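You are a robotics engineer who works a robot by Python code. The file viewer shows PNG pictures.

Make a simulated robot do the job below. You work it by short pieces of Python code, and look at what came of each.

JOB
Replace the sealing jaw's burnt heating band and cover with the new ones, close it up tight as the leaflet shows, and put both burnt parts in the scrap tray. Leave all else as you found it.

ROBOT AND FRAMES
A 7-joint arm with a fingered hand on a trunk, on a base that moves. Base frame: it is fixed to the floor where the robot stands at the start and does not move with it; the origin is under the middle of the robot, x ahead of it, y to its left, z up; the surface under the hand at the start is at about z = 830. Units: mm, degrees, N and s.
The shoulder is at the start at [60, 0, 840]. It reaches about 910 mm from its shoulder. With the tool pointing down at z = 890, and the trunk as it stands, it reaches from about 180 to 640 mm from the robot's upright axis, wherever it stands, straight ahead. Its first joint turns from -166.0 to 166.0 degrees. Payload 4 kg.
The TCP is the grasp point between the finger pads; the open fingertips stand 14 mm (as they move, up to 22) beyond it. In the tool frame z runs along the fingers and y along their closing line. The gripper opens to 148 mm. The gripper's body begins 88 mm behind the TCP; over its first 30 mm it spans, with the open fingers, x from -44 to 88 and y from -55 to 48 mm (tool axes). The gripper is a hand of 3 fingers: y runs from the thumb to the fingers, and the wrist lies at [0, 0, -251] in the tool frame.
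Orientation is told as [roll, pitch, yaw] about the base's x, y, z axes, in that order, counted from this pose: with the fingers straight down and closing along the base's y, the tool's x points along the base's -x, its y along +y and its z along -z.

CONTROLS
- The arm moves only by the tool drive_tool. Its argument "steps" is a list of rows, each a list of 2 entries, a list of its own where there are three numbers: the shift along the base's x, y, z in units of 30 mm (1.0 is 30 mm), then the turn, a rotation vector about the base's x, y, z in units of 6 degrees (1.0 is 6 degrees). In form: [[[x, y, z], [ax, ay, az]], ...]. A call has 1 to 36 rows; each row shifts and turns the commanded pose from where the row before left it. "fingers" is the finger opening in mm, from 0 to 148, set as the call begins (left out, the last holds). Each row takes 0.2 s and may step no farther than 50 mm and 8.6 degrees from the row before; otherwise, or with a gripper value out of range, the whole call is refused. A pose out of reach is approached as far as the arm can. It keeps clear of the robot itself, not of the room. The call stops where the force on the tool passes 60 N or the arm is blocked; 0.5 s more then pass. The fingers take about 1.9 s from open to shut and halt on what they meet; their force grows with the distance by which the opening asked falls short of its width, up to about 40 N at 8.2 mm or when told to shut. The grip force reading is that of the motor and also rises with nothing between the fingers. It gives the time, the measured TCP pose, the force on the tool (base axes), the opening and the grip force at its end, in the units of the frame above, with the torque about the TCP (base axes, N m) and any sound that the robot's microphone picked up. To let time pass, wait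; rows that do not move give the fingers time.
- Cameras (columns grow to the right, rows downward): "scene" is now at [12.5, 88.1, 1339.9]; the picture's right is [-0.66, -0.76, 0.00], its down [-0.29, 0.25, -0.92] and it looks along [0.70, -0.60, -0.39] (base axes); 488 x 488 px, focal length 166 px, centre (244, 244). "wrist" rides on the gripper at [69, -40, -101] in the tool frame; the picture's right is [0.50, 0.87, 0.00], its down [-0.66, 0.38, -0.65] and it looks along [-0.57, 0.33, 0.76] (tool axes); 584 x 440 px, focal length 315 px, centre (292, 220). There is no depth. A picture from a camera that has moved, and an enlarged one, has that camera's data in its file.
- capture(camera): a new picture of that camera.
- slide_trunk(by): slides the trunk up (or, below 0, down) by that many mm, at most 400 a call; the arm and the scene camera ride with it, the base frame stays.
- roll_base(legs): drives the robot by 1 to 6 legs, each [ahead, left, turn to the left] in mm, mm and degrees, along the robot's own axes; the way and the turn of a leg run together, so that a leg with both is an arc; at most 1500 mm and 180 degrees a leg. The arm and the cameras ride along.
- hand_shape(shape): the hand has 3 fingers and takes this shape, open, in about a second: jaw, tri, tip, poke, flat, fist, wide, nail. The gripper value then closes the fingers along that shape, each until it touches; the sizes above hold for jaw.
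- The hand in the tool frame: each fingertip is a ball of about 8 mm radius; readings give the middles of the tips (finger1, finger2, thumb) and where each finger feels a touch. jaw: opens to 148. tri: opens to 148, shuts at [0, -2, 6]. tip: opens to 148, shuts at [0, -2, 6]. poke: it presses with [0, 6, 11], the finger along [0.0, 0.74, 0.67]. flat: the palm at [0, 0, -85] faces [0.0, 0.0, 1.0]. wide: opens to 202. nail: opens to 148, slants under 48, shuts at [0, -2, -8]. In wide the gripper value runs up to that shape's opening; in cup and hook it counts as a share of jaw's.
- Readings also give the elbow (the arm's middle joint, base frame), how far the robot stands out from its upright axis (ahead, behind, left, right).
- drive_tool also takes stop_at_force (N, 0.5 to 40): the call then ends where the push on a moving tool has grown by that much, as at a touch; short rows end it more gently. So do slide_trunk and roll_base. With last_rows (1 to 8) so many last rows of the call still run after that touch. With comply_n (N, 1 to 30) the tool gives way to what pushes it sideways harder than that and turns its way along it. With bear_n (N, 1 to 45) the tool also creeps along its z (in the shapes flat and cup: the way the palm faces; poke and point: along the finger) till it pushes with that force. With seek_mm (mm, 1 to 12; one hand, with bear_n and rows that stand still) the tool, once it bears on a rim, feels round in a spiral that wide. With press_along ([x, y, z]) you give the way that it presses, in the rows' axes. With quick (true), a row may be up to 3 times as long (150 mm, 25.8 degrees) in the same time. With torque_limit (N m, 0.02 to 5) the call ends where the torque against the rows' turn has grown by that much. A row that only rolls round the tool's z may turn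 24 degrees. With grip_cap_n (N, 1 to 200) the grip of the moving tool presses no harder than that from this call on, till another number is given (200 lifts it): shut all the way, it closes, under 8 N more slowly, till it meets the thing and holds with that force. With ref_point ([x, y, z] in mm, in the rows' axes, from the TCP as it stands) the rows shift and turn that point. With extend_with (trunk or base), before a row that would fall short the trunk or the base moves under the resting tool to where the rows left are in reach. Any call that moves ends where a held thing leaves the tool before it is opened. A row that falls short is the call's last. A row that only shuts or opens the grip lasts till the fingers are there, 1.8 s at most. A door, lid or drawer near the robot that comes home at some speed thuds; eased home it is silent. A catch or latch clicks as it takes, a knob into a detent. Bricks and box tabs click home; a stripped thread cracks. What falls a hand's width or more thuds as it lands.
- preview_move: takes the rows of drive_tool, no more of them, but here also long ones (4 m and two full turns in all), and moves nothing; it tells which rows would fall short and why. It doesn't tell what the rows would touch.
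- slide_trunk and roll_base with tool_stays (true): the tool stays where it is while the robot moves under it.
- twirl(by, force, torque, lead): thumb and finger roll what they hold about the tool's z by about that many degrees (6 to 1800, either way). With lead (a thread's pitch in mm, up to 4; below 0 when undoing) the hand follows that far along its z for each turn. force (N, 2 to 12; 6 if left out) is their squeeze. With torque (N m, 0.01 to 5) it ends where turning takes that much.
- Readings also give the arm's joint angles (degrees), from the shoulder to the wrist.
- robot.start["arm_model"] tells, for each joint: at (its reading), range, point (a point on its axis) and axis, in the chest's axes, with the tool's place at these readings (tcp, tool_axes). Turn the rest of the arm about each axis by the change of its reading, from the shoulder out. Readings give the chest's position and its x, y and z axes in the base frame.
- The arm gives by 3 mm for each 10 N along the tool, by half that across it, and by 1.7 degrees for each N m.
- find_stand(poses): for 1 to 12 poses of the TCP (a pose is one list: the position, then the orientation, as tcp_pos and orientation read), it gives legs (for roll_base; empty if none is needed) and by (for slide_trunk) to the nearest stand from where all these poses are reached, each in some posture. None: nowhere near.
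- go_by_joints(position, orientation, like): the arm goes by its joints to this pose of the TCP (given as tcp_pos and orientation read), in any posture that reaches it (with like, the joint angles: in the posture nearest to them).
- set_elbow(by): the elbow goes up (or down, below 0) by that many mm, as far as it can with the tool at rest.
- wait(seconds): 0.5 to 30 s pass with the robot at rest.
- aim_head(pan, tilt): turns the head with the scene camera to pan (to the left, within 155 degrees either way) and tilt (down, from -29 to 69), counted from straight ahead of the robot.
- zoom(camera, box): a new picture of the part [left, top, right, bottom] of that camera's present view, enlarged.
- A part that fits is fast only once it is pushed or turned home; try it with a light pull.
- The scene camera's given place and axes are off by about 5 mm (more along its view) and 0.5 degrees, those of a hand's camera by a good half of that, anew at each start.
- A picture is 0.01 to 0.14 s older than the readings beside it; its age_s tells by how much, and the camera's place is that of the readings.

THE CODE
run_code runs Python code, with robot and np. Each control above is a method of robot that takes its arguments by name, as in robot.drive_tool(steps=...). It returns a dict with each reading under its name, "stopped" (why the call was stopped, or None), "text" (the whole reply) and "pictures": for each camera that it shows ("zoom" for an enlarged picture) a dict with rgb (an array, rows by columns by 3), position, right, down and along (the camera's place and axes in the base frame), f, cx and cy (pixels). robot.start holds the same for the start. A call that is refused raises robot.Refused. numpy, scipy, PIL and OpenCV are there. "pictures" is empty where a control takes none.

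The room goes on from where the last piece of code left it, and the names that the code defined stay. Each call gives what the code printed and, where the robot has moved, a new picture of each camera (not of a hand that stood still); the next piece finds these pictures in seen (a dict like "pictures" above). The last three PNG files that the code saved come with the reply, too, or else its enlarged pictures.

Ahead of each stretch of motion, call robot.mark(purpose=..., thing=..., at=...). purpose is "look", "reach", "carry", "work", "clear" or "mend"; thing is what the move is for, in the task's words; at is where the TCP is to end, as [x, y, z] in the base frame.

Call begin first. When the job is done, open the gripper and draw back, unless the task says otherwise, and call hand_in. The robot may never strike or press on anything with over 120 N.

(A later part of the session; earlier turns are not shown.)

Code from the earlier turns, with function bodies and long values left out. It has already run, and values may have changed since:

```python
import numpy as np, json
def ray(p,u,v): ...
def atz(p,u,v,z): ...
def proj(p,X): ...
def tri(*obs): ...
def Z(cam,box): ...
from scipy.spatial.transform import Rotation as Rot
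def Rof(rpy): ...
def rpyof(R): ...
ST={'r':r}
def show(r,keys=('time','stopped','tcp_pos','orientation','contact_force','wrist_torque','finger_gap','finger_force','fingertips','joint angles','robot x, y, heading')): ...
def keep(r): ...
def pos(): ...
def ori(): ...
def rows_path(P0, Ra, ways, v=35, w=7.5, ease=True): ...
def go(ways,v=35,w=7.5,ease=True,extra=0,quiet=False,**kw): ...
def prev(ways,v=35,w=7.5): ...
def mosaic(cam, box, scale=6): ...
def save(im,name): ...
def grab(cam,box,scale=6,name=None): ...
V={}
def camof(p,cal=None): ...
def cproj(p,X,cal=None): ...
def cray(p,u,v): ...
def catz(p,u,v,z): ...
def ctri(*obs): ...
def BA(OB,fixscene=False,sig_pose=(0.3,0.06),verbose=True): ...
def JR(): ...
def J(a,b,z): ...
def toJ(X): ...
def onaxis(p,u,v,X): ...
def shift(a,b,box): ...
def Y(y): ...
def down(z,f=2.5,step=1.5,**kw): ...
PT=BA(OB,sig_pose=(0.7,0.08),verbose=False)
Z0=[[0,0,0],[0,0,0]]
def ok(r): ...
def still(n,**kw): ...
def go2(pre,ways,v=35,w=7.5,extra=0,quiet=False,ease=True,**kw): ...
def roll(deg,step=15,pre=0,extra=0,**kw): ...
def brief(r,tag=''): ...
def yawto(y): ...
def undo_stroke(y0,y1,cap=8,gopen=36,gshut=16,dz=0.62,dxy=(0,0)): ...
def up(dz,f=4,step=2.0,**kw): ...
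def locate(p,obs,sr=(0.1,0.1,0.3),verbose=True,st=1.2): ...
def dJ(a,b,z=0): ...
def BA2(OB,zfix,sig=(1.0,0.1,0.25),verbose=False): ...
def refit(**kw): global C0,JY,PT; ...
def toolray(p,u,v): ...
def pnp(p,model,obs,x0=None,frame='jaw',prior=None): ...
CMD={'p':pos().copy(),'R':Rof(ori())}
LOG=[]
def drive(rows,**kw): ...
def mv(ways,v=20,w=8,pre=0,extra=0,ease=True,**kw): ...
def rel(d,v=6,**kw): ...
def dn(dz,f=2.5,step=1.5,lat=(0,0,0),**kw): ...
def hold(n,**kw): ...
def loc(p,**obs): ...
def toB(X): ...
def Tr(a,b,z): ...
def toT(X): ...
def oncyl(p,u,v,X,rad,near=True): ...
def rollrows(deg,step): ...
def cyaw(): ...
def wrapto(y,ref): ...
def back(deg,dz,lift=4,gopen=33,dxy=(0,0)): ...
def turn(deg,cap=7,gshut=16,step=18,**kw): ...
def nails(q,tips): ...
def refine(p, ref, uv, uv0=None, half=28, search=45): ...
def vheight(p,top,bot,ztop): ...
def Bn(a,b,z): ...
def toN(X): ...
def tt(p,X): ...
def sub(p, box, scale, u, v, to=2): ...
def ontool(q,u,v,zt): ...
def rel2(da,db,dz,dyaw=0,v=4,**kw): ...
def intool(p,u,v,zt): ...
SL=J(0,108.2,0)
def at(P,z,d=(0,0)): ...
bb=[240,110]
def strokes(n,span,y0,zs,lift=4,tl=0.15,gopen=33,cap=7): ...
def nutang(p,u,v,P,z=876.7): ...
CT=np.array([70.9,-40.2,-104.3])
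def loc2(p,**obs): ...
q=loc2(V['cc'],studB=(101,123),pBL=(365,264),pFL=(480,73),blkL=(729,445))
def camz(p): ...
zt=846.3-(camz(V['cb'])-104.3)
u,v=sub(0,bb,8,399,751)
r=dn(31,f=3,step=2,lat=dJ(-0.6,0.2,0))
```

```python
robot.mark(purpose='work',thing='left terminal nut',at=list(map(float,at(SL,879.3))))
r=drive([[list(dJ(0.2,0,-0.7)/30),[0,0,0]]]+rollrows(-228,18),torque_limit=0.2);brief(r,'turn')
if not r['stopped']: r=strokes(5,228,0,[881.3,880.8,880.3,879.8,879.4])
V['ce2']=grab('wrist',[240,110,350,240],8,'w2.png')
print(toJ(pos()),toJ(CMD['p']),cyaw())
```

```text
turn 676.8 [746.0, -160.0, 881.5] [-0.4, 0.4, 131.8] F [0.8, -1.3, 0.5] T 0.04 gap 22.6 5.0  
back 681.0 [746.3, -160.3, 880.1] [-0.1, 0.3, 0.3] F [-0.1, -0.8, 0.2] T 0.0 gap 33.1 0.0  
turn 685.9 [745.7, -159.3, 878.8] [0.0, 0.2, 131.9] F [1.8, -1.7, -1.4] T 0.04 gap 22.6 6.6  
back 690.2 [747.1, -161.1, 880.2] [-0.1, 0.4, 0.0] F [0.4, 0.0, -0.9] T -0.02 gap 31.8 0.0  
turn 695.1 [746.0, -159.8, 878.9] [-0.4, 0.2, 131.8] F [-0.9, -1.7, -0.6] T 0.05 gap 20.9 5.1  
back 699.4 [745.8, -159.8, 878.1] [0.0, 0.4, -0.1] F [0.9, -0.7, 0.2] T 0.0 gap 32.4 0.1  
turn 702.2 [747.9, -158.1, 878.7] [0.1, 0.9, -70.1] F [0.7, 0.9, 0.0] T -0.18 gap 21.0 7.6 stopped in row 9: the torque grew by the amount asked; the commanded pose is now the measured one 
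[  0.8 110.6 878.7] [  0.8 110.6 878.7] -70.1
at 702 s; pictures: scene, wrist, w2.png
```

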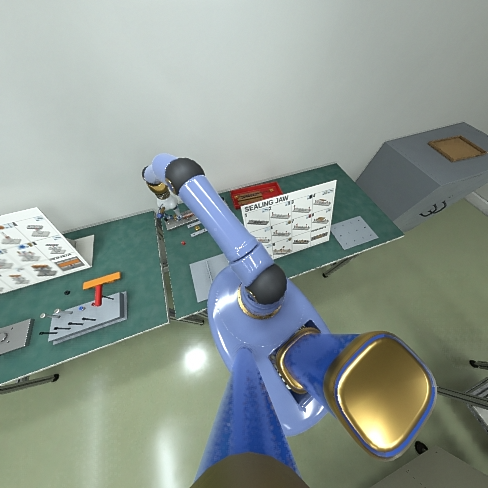

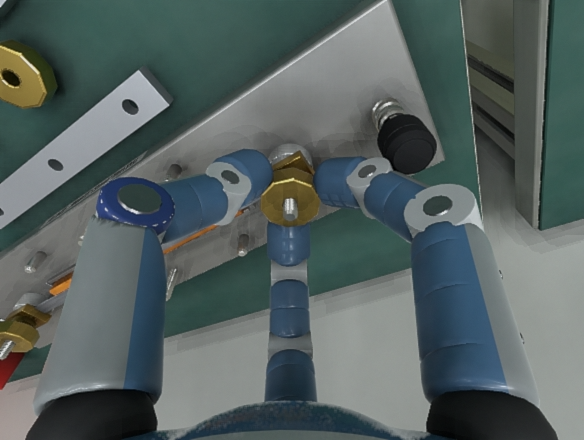

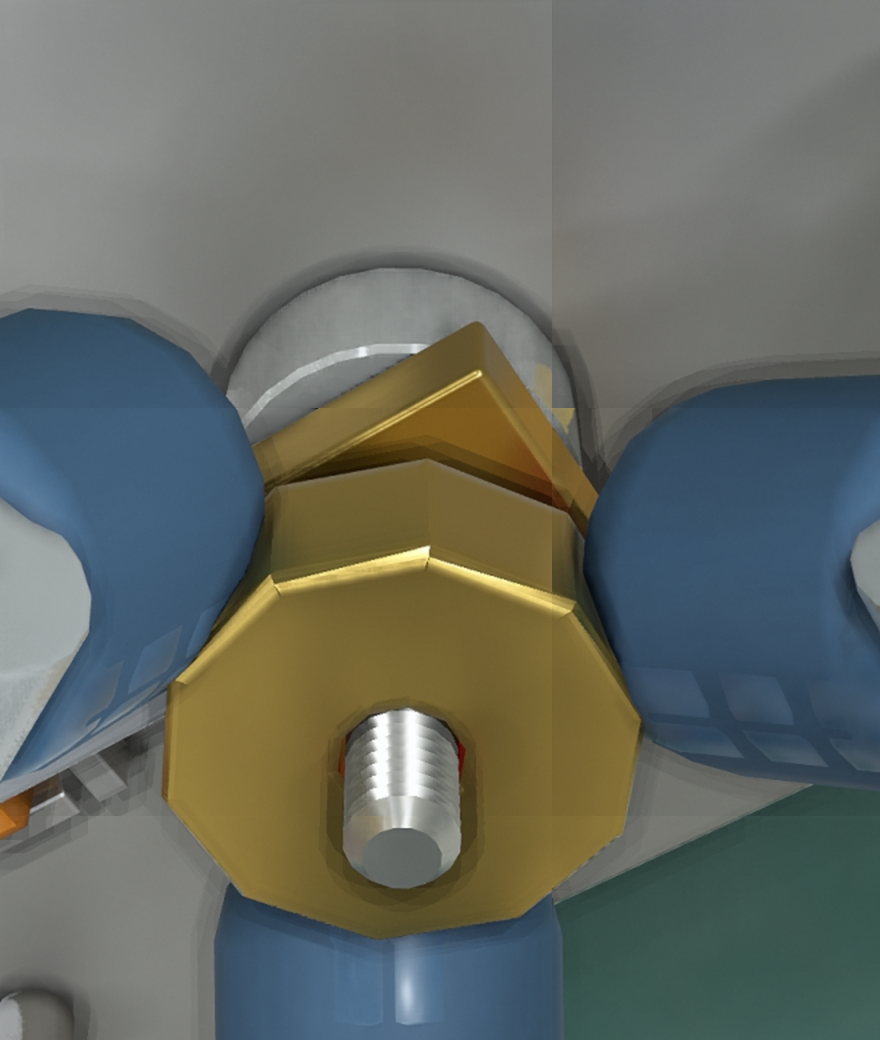

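```python
show(ST['r'])
V['ce3']=grab('wrist',[330,80,480,250],6,'w.png')
V['sce']=grab('scene',[160,200,188,228],36,'s.png')
V['ce']=grab('wrist',[0,0,584,440],2)
q=loc2(V['ce'],pFL=(344,346),blkL=(826,308)) if False else None
p=V['ce2'];T=catz(p,402,857,887.5);o,d=cray(p,402,756);t=((T-o)[:2]@d[:2])/(d[:2]@d[:2]);print('nut top',(o+t*d)[2],'cam z',o[2]-104.3)
```

```text
time: 702.2
tcp_pos: [747.9, -158.1, 878.7]
orientation: [0.1, 0.9, -70.1]
contact_force: [0.7, 0.9, 0.0]
wrist_torque: [0.17, 0.0, -0.18]
finger_gap: 21.0
finger_force: 7.6
fingertips: [[12.4, 11.1, 5.9], [-17.3, 6.6, 5.9], [0.2, -17.3, 6.1]]
touch: [[9.3, 6.0, 4.5], [-12.4, 3.9, 5.7], [-0.8, -12.7, 6.0]]
joint angles: [-6.6, 58.3, 5.5, 66.4, -4.6, 55.6, -7.9]
joints allow a turn about the tool's z of: [210.0, -190.0]
robot x, y, heading: [102.9, -263.3, 0.1]
stopped in row 9: the torque grew by the amount asked; the commanded pose is now the measured one
nut top 879.2912317993358 cam z 879.2660930176252
at 702 s; pictures: w.png, s.png
```

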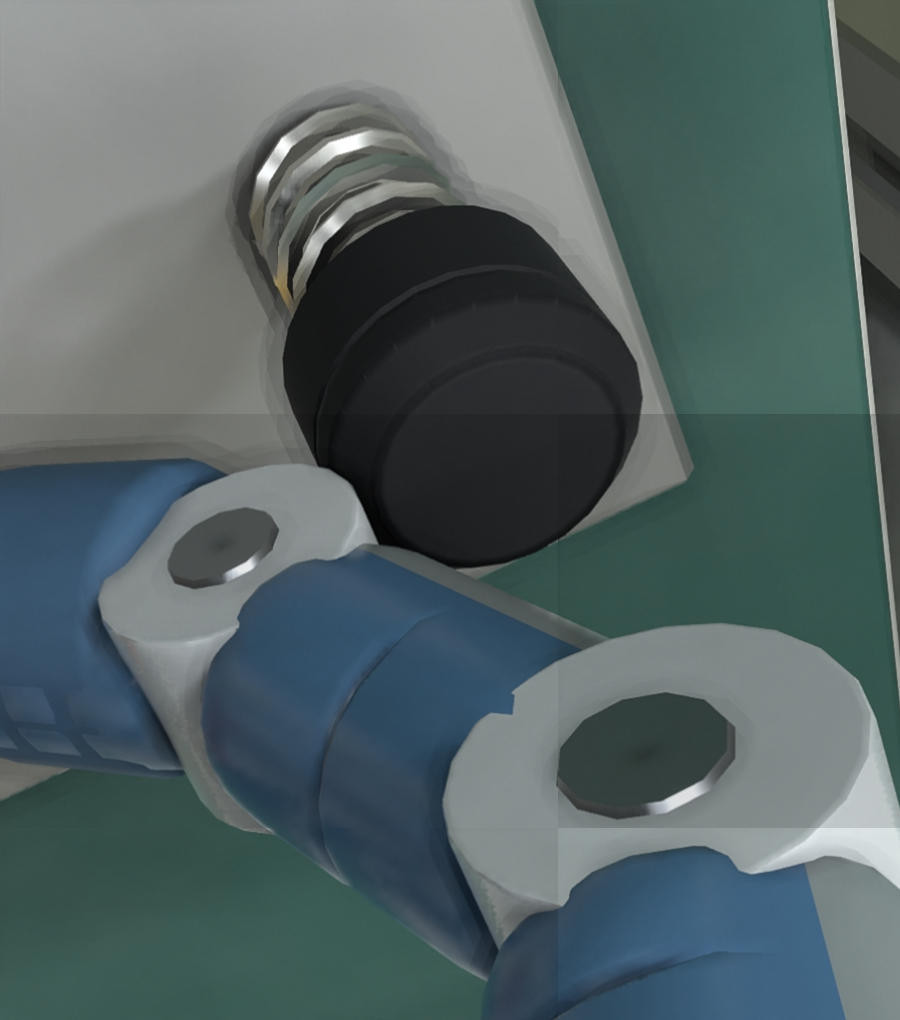

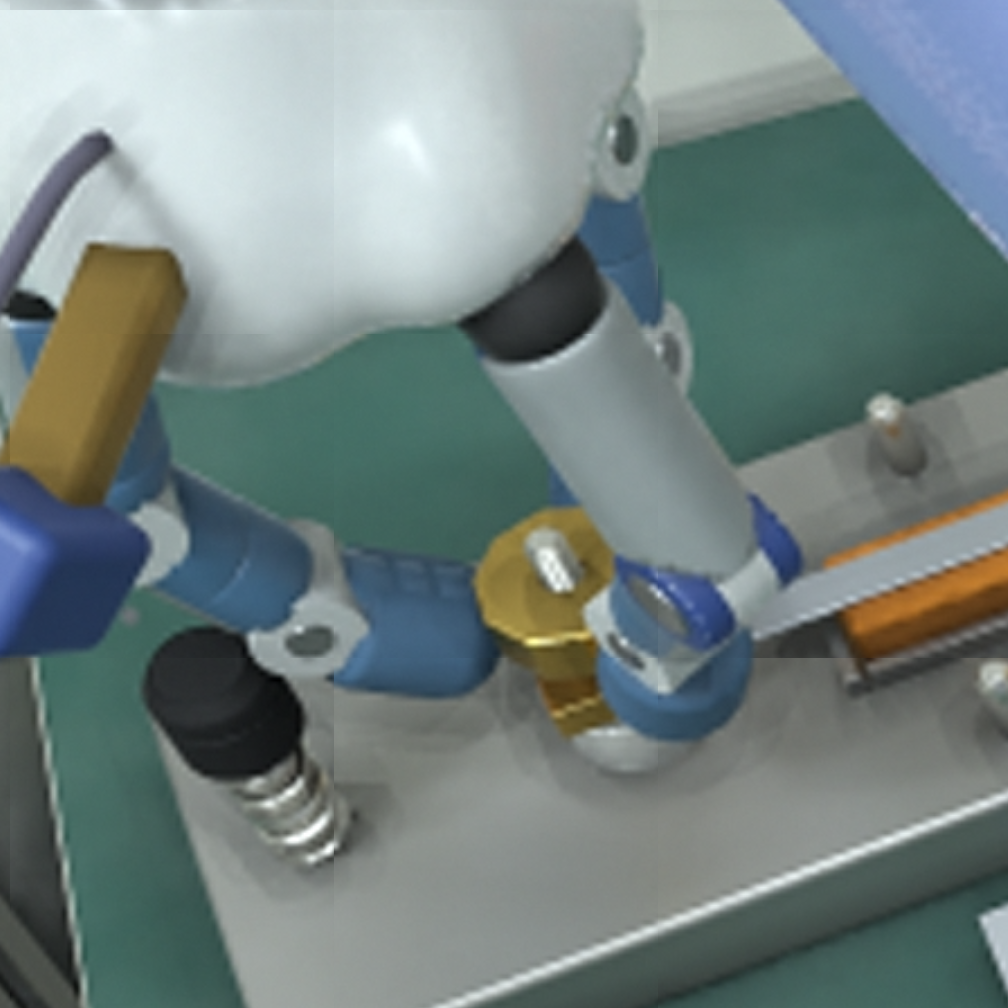

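```python
q=loc2(V['ce'],studL=sub(0,bb,8,402,857),blkL=sub(0,[330,80],6,503,458),pBL=(486,504),pFR=(64,538))
save(V['ce']['rgb'],'w.png')
print(LOG[-8:])
```

```text
res [[2.2, -2.5], [-1.1, 0.7], [-0.5, 1.8], [-1.1, 0.8]] tcp(jaw) [ -0.1 108.8 879.2] rpy [  0.1   0.8 -70.3] true-cmd [-1.  -1.9  0.5]
[(673.3, array([ -0.6,   0.3, -31. ]), array([0.6, 0.7, 0. ]), array([-0.2,  0.6, -0.3])), (676.8, array([ 0.2, -0. , -0.7]), array([-0.3,  0.1,  0.5]), array([-0. , -0.6, -0.2])), (681.0, array([0. , 0. , 0.3]), array([-0. , -0.2, -1.2]), array([-0.1,  0.3,  0.3])), (685.9, array([0., 0., 0.]), array([-0.6,  0.8, -2.5]), array([-0.1, -0.1, -0.1])), (690.2, array([ 0. ,  0. , -0.5]), array([ 0.8, -1. , -0.6]), array([-0.1,  0.4, -0. ])), (695.1, array([0., 0., 0.]), array([-0.3,  0.3, -1.9]), array([ 0.1, -0.4, -0.2])), (699.4, array([ 0. ,  0. , -0.5]), array([-0.5,  0.3, -2.2]), array([-0. ,  0.4, -0.1])), (702.2, array([0., 0., 0.]), array([0., 0., 0.]), array([0., 0., 0.]))]
at 702 s; pictures: w.png
```

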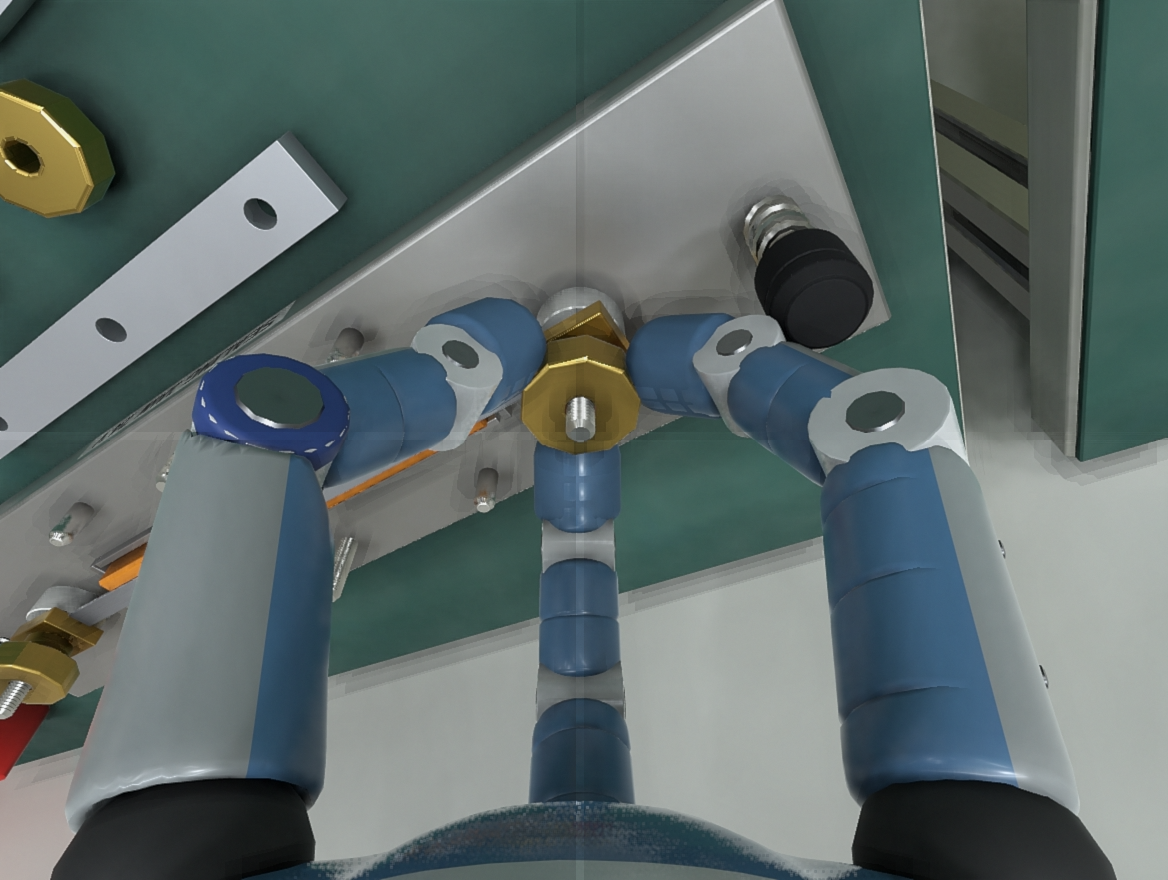

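```python
print([(k,round(camz(V[k])-104.3,1)) for k in ['bv2','bw2','bx2','by2','bz2','ca2']])
CMD['p']=q['TCP'].copy();CMD['R']=Rof([0.1,0.8,-70.3])
Rt=Rof([0,0,-78]);w_=np.degrees(Rot.from_matrix(Rt@CMD['R'].T).as_rotvec())/6
r=drive([[list(dJ(0,-1.3,1.6)/30),list(w_)]]+rollrows(-150,18),torque_limit=0.2);brief(r,'turn')
V['cf2']=grab('wrist',[240,110,350,240],8,'w2.png');print(camz(V['cf2'])-104.3)
print(toJ(pos()),toJ(CMD['p']),cyaw())
```

```text
[('bv2', np.float64(881.4)), ('bw2', np.float64(880.9)), ('bx2', np.float64(880.4)), ('by2', np.float64(879.7)), ('bz2', np.float64(879.3)), ('ca2', np.float64(880.5))]
turn 704.8 [748.4, -160.9, 879.7] [0.0, -0.4, 131.7] F [-2.6, -1.6, -3.0] T 0.01 gap 20.7 7.0  
879.0183554785789
[  1.7 107.9 879.7] [ -0.1 107.5 880.8] 132.0
at 705 s; pictures: scene, wrist, w2.png
```

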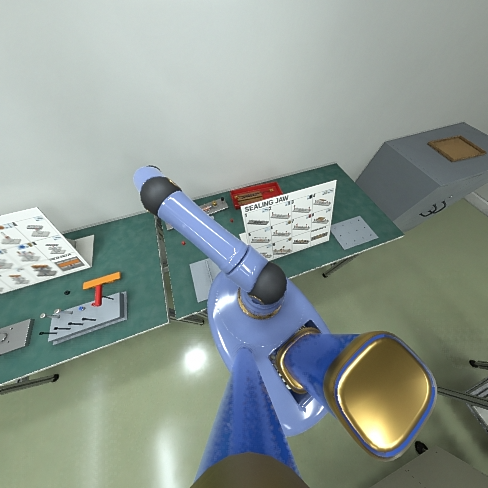

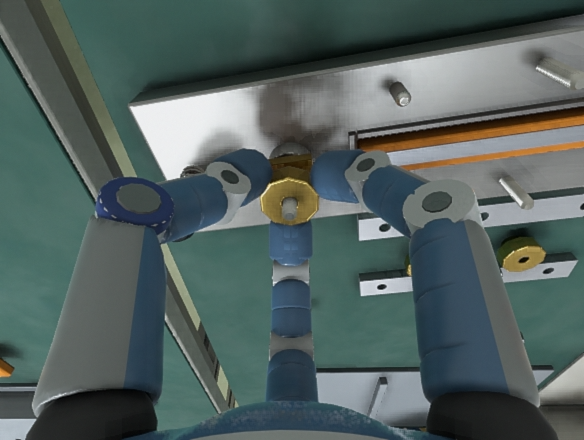

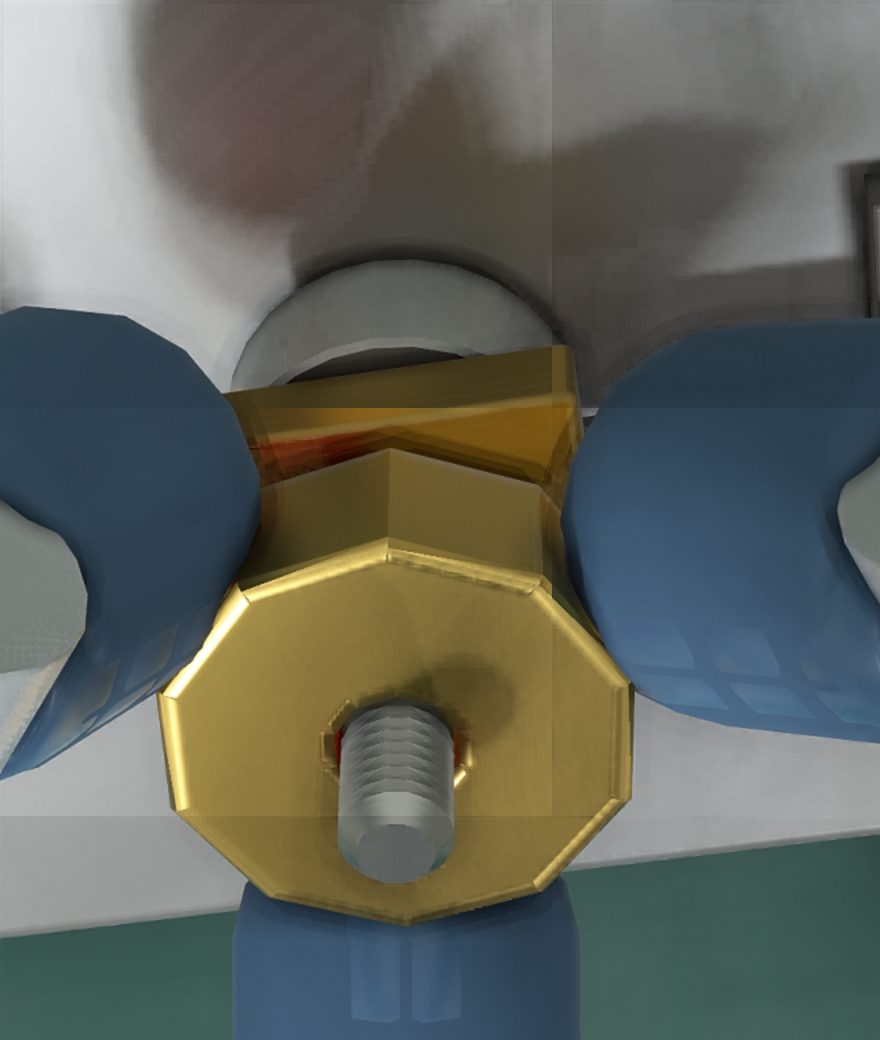

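```python
def nuttop(p,top,ctr,ztop):
    T=catz(p,*top,ztop);o,d=cray(p,*ctr);t=((T-o)[:2]@d[:2])/(d[:2]@d[:2]);return round((o+t*d)[2],2)
def truez(): return round(camz(grab('wrist',[280,200,300,220],1))-104.3,1)
for z in (881.6,881.3):
    back((0-cyaw())%360,z-CMD['p'][2],dxy=(-0.3,0));print(truez())
    r=turn(-228,torque_limit=0.15);print(truez())
    if r['stopped']: break
V['cg2']=grab('wrist',[240,110,350,240],8,'w2.png')
print(toJ(pos()),toJ(CMD['p']),cyaw())
```

```text
back 709.9 [748.1, -162.1, 881.3] [-0.2, -0.1, 0.2] F [0.1, -1.0, 0.2] T 0.01 gap 31.6 0.2  
881.4
turn 714.2 [746.4, -160.8, 880.9] [-0.2, -0.5, 132.0] F [0.6, 1.9, -0.2] T 0.02 gap 21.7 7.1  
882.0
back 718.4 [746.9, -161.1, 880.9] [-0.2, -0.5, 0.2] F [-0.4, 0.0, -0.1] T 0.01 gap 32.4 0.1  
880.6
turn 722.9 [746.9, -160.5, 880.6] [-0.4, -0.2, 131.7] F [0.5, 2.8, -0.8] T 0.05 gap 22.2 6.9  
880.8
[  0.2 108.1 880.6] [ -0.7 107.4 881.3] 132.00000000000003
at 723 s; pictures: scene, wrist, w2.png
```

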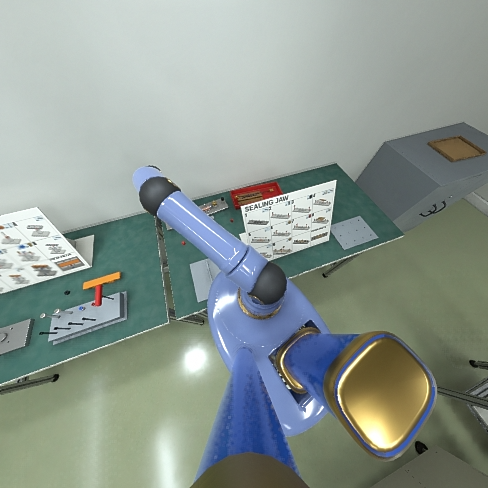

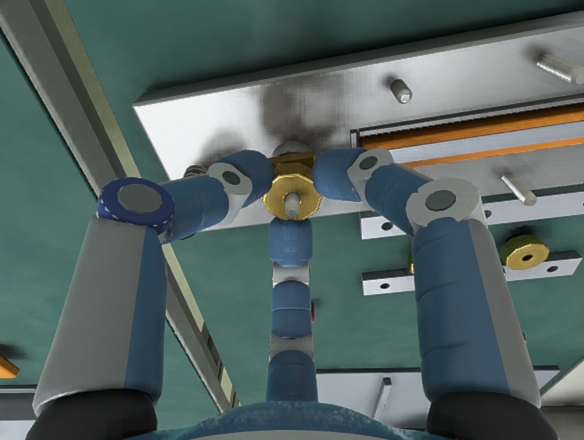

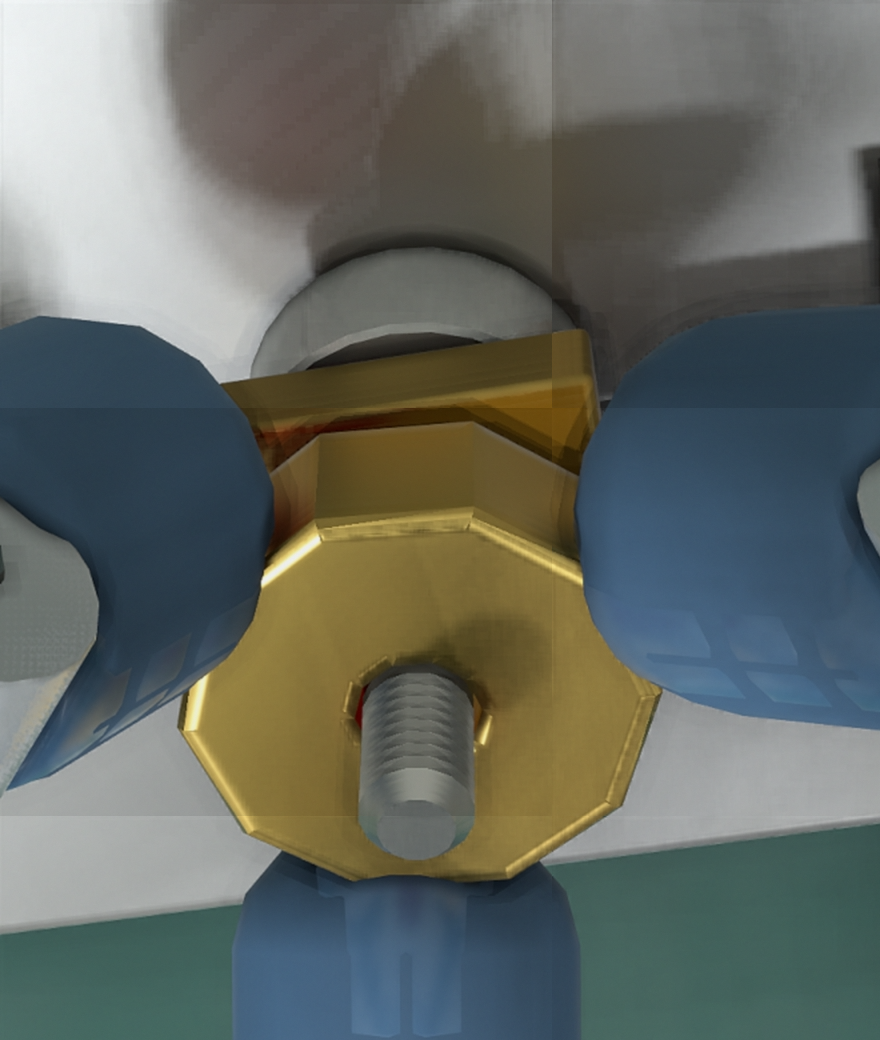

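```python
print(nuttop(V['cg2'],(417,829),(419,709),887.5))
back((22-cyaw())%360,880.9-CMD['p'][2],dxy=(0,0.4));print(truez())
r=turn(-120,torque_limit=0.15);print(truez())
if not r['stopped']:
    r=drive([[[0,0,-0.6/30],[0,0,0]]]+rollrows(-76,5),fingers=12,grip_cap_n=22,torque_limit=0.27)
show(r)
V['ch2']=grab('wrist',[240,110,350,240],8,'w2.png')
print(toJ(pos()),toJ(CMD['p']),cyaw())
```

```text
877.5
back 727.4 [746.3, -161.1, 881.0] [-0.1, -0.1, 21.8] F [-1.4, 0.3, 0.4] T 0.01 gap 34.2 0.1  
881.8
turn 730.6 [746.1, -159.8, 881.2] [-0.1, -0.4, -98.0] F [2.1, 3.9, 0.2] T 0.01 gap 21.6 7.2  
880.2
time: 735.9
tcp_pos: [744.0, -156.5, 881.8]
orientation: [-0.5, -0.3, -174.0]
contact_force: [-8.3, 8.2, 1.5]
wrist_torque: [0.09, 0.07, 0.01]
finger_gap: 8.6
finger_force: 15.1
fingertips: [[-11.0, 5.9, -6.0], [-8.2, -10.4, -2.5], [-0.6, -13.8, 4.1]]
touch: [[-3.7, 4.6, -5.3], -, [-1.9, -10.0, 4.6]]
joint angles: [-19.1, 58.9, -17.3, 66.9, 18.5, 57.0, 83.5]
joints allow a turn about the tool's z of: [100.0, -290.0]
robot x, y, heading: [102.8, -263.2, 0.1]
[ -3.2 111.7 881.8] [ -0.8 107.8 880.3] -173.99999999999997
at 736 s; pictures: scene, wrist, w2.png
```

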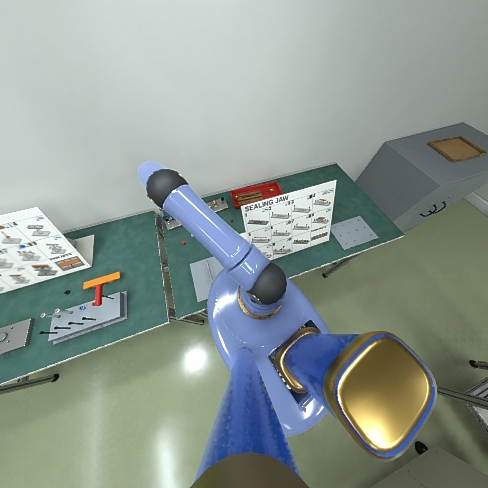

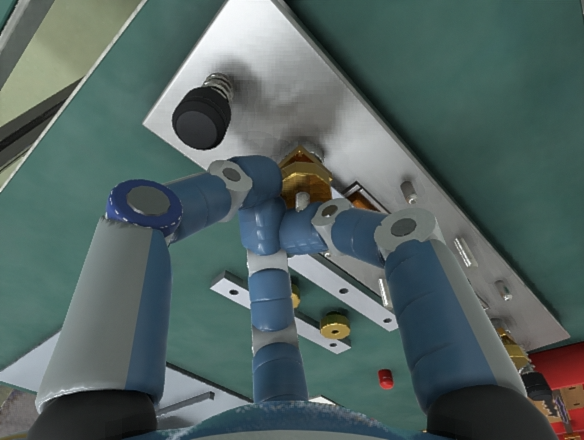

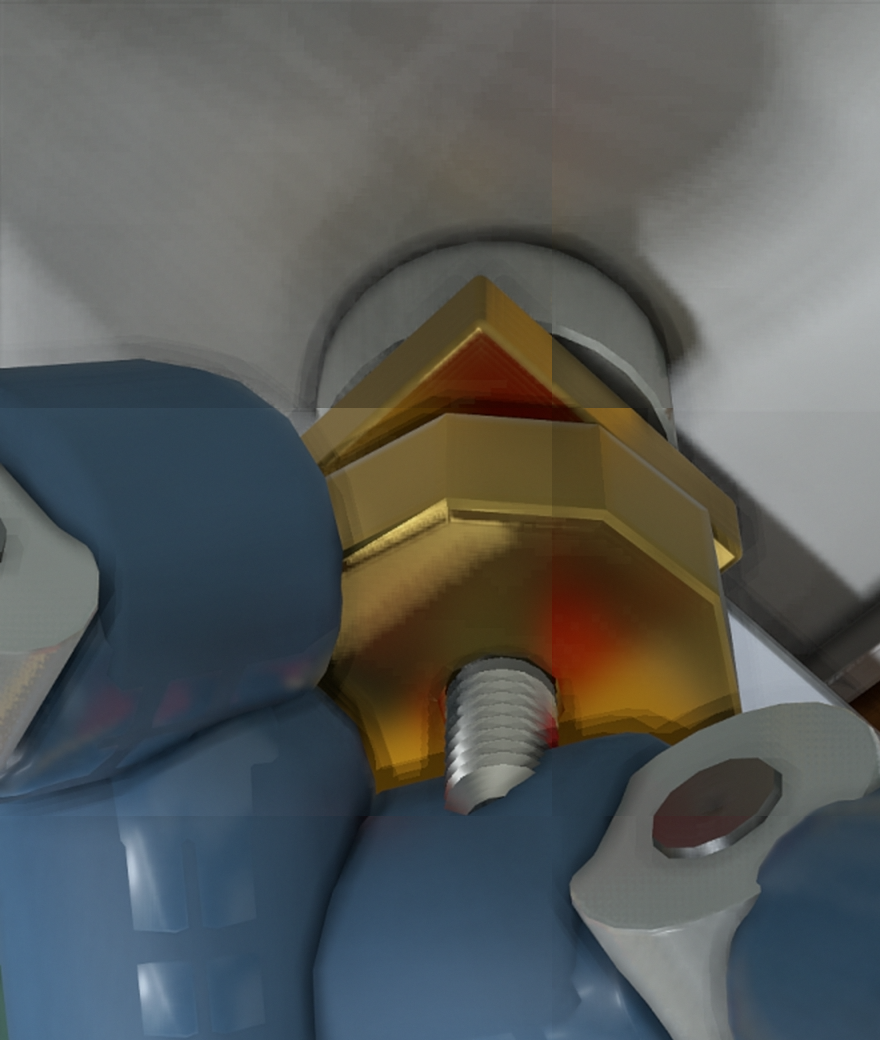

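```python
robot.mark(purpose='mend',thing='left terminal nut',at=list(map(float,at(SL,878.8))))
r=drive([Z0,[[0,0,4/30],[0,0,0]],[[0,0,5/30],[0,0,0]],[[0,0,4/30],[0,0,0]],Z0],fingers=30,grip_cap_n=7);show(r)
V['ci']=grab('wrist',[0,0,584,440],2,'w.png')
V['ci2']=grab('wrist',[240,110,350,240],8,'w2.png')
```

```text
time: 738.2
tcp_pos: [746.7, -161.1, 893.6]
orientation: [-0.1, -0.2, -173.9]
contact_force: [0.3, 1.0, 0.8]
wrist_torque: [-0.03, -0.02, -0.05]
finger_gap: 31.3
finger_force: 0.1
fingertips: [[20.3, 12.2, 6.0], [-19.6, 10.5, 6.6], [0.4, -22.9, 7.0]]
joint angles: [-19.1, 58.1, -17.8, 66.3, 17.9, 58.5, 83.7]
joints allow a turn about the tool's z of: [100.0, -290.0]
robot x, y, heading: [102.9, -263.3, 0.1]
at 738 s; pictures: scene, wrist, w.png, w2.png
```

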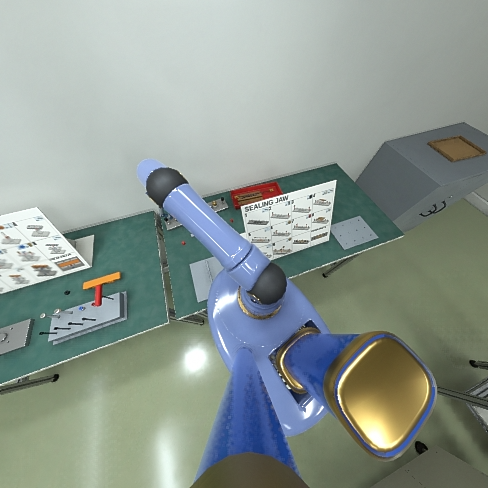

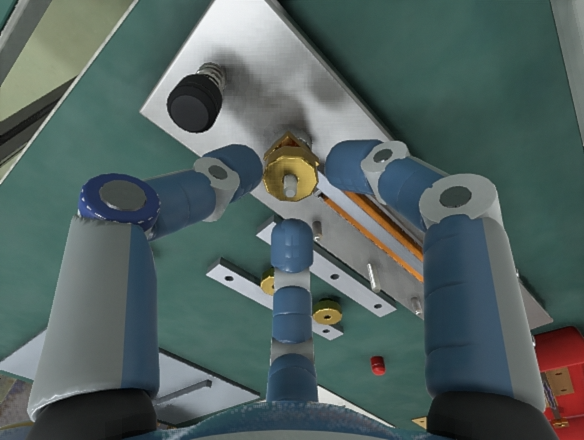

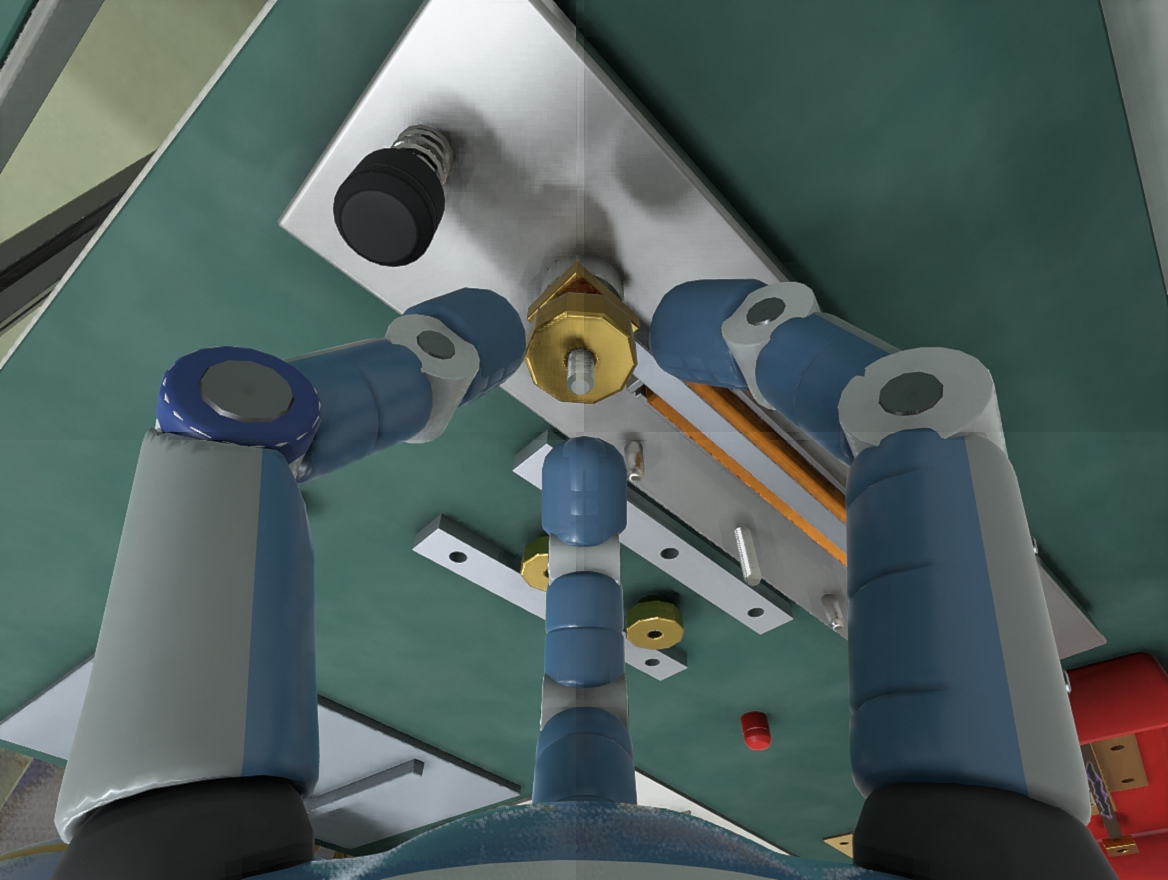

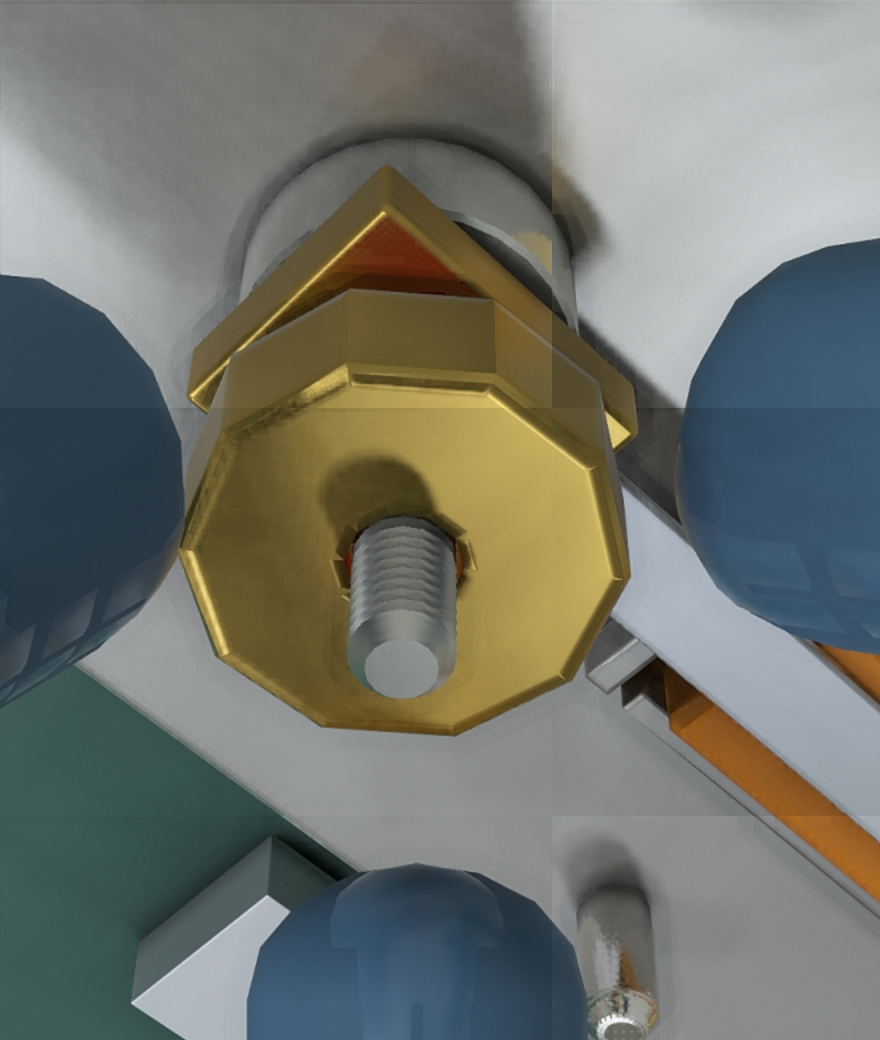

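```python
print(nuttop(V['ci2'],(401,669),(404,560),887.5))
q=loc2(V['ci'],studL=sub(0,bb,8,401,669),blkL=(380,226),pFL=sub(0,bb,8,622,1027),studF=(754,579))
p=V['ci2'];c=catz(p,404,560,876.9)
print('corner angle',[round(nutang(p,u,v,c,876.9)%36,1) for u,v in [(348,372),(494,382),(628,578),(570,683),(455,735),(325,726),(218,657),(182,549)]])
```

```text
877.08
res [[-0.8, -1.5], [0.6, -0.1], [0.5, 0.9], [0.3, 1.3]] tcp(jaw) [  0.4 106.8 893.2] rpy [  -0.1   -0.2 -174. ] true-cmd [ 1.2 -1.  -0.1]
corner angle [np.float64(13.7), np.float64(12.9), np.float64(12.8), np.float64(12.5), np.float64(13.5), np.float64(14.1), np.float64(14.1), np.float64(14.9)]
at 738 s; pictures: none, as the robot has not moved
```

```python
robot.mark(purpose='work',thing='left terminal nut',at=list(map(float,at(SL,878.0))))
P=CMD['p']+dJ(-0.4,1.2,0)
r=ok(mv([(at(P,889),Y(-110)),(at(P,884),Y(-95)),(at(P,878.0),Y(-95))],v=5,w=8.4));print(truez())
r=drive([Z0]*3+rollrows(-68,6),fingers=14,grip_cap_n=14,torque_limit=0.25);show(r)
V['cj2']=grab('wrist',[240,110,350,240],8,'w2.png')
```

```text
741.1 [746.3, -159.3, 878.9] [-0.3, -0.3, -95.2] F [0.5, 0.0, 1.0] T -0.04 gap 31.4 0.2  
878.9
time: 744.6
tcp_pos: [747.1, -158.1, 878.3]
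orientation: [-0.3, -0.4, -131.7]
contact_force: [0.6, 2.0, 0.1]
wrist_torque: [-0.04, 0.0, 0.27]
finger_gap: 22.8
finger_force: 13.8
fingertips: [[15.8, 3.9, 4.1], [-14.2, 12.2, 4.7], [-0.4, -17.2, 4.6]]
touch: [[11.4, 4.3, 3.4], [-9.3, 9.9, 4.8], [0.1, -11.2, 4.9]]
joint angles: [-14.6, 59.0, -8.9, 65.6, 9.1, 56.6, 46.7]
joints allow a turn about the tool's z of: [140.0, -250.0]
robot x, y, heading: [102.9, -263.3, 0.1]
stopped in row 11: the torque grew by the amount asked; the commanded pose is now the measured one
at 745 s; pictures: scene, wrist, w2.png
```

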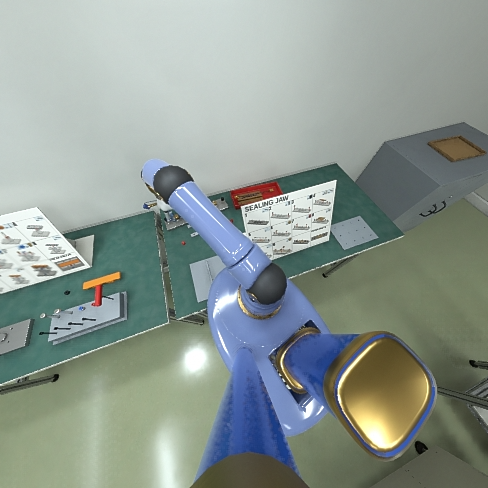

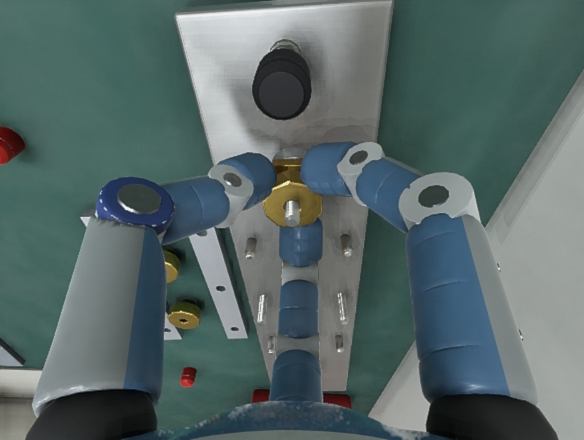

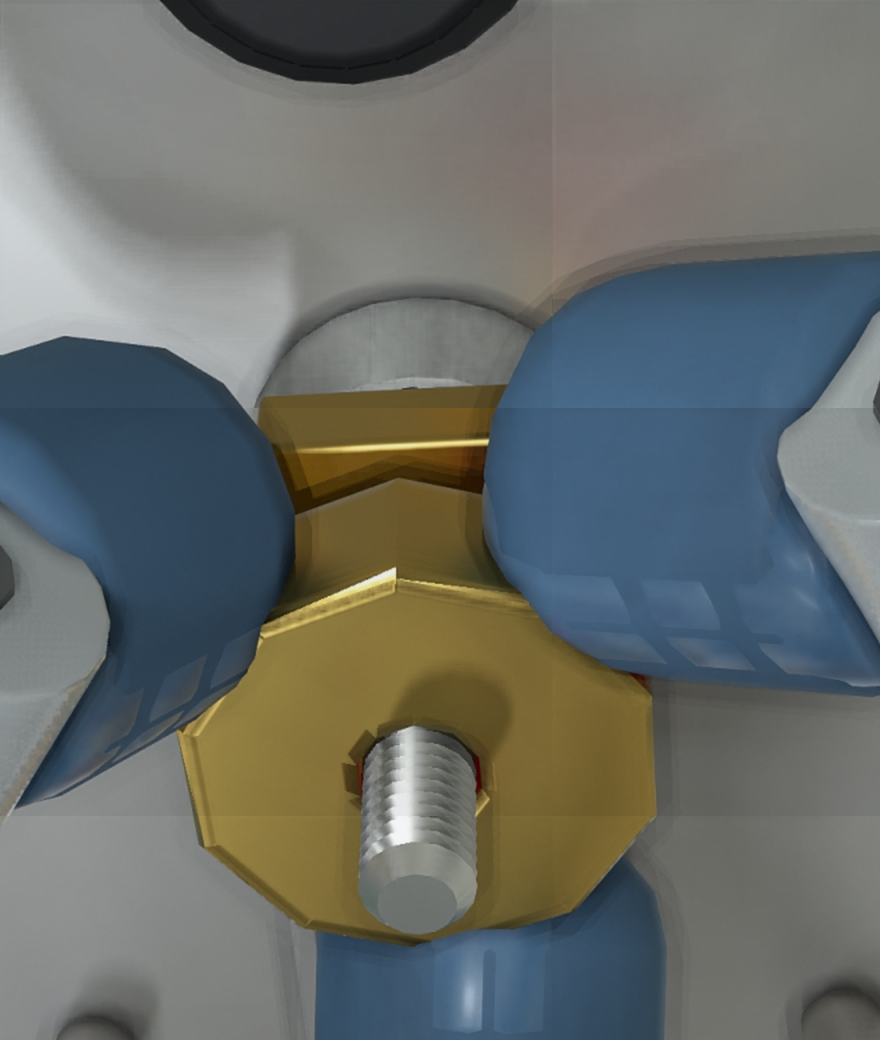

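```python
p=V['cj2'];print(nuttop(p,(416,904),(419,772),887.5))
c=catz(p,419,772,876.8)
print('corner angle',[round(nutang(p,u,v,c,876.8)%36,1) for u,v in [(396,575),(179,733),(201,847),(306,926),(417,945),(570,913),(656,815),(651,697)]])
p=V['ca2'];print('right',nuttop(p,(450,833),(451,702),887.5))
```

```text
876.98
corner angle [np.float64(11.4), np.float64(13.0), np.float64(12.4), np.float64(12.5), np.float64(5.7), np.float64(10.3), np.float64(11.6), np.float64(11.1)]
right 876.59
at 745 s; pictures: none, as the robot has not moved
```

```python
def fullpic(p,box,sc):
    q=dict(p);q['f']=p['f']/sc;q['cx']=(p['cx']+.5)/sc-.5+box[0];q['cy']=(p['cy']+.5)/sc-.5+box[1];return q
cL=catz(fullpic(V['cb'],[190,110],5),178,80,846.2);cR=catz(fullpic(V['bt'],[190,110],5),202,83,846.2)
print(cL,cR,catz(V['bu'],1131,51,846.2))
robot.mark(purpose='clear',thing='left terminal nut',at=list(map(float,at(SL,906))))
r=ok(mv([(at(SL,906),Y(-130))],v=10,pre=2,fingers=32,grip_cap_n=6))
robot.mark(purpose='reach',thing='left red cap',at=[float(cL[0]),float(cL[1]),845.0])
r=ok(mv([([680,-143,903],Y(-124)),(at(cL,880,(6,-2)),Y(-116)),(at(cL,864),Y(-114))],v=20))
V['ck']=grab('wrist',[0,0,584,440],2,'w.png')
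```

```text
[ 603.4 -123.5  846.2] [ 580.1 -398.9  846.2] [ 583.2 -403.4  846.2]
 747.1 [746.1, -162.1, 904.7] [-0.3, 0.1, -130.7] F [-0.1, -1.4, 0.0] T -0.01 gap 32.7 0.1  
 749.7 [602.5, -124.1, 863.4] [0.0, 0.1, -114.6] F [-1.1, -0.2, -0.5] T 0.0 gap 32.7 0.0
at 750 s; pictures: scene, wrist, w.png
```

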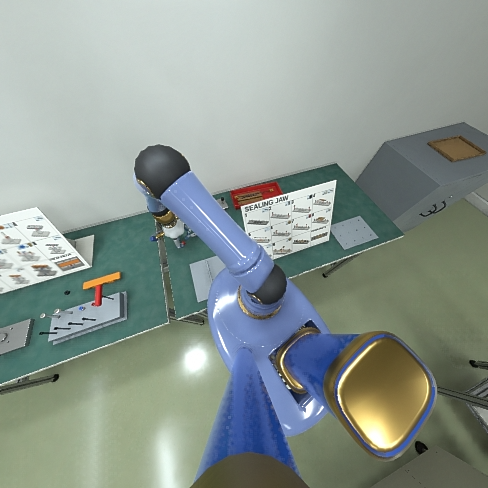

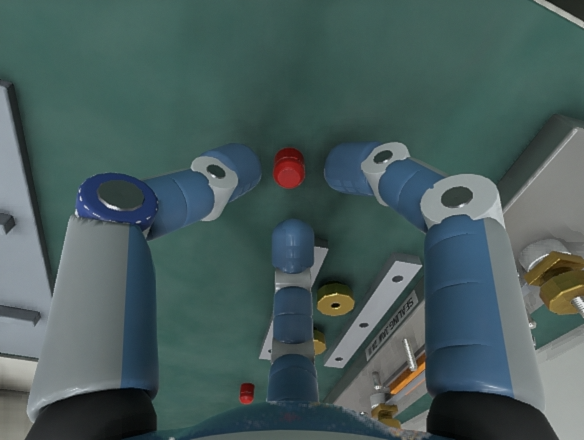

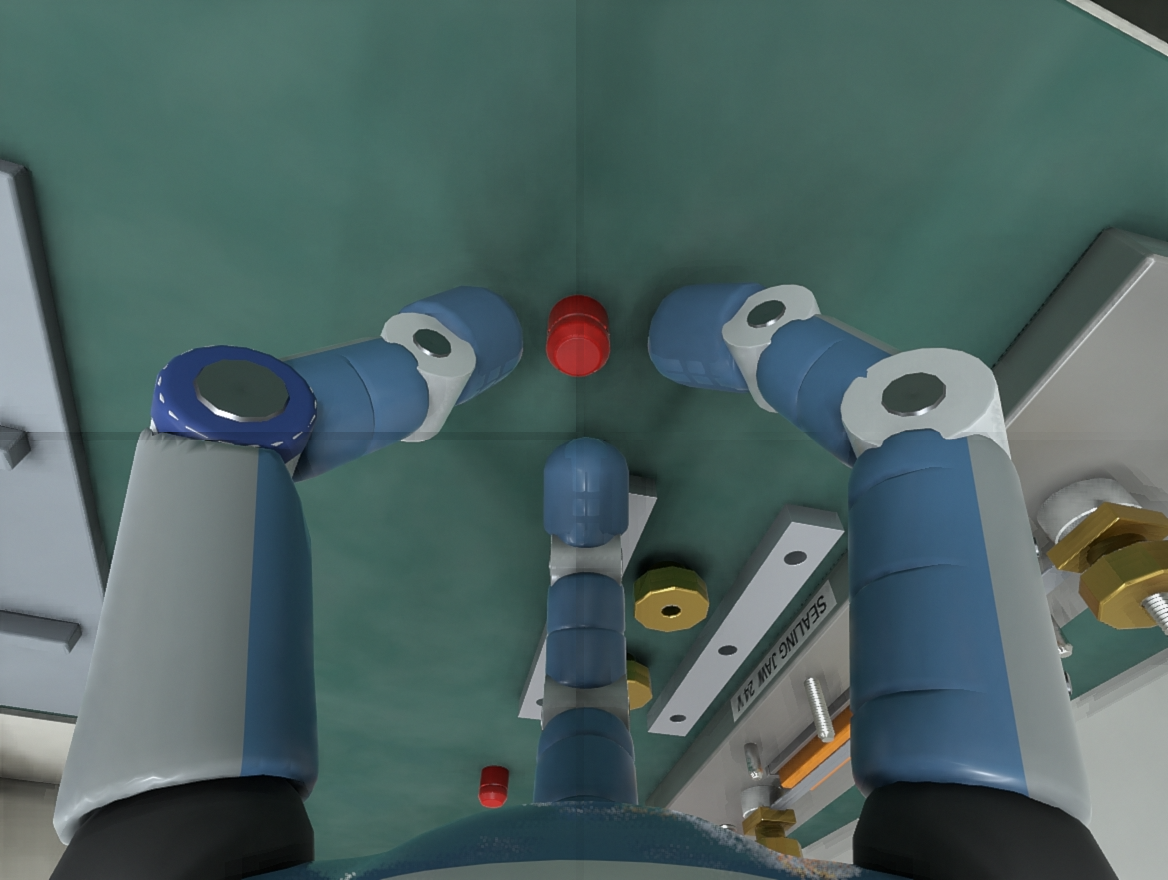

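```python
def tcpof(p):
    o,_=camof(p);return o-Rof(p['ori'])@CT
p=V['ck'];X=catz(p,578,354,846.2);print(X,tcpof(p),X-tcpof(p),CMD['p'])
print('tri',ctri((p,578,354),(fullpic(V['cb'],[190,110],5),178,80)))
V['ck2']=grab('wrist',[504,225,584,325],10,'w2.png')
```

```text
[ 601.5 -120.9  846.2] [ 602.9 -122.9  862.8] [ -1.4   2.  -16.6] [ 603.4 -123.5  864. ]
tri (array([ 602.2, -129.9,  832.3]), [0.07, 0.07])
at 750 s; pictures: w2.png
```

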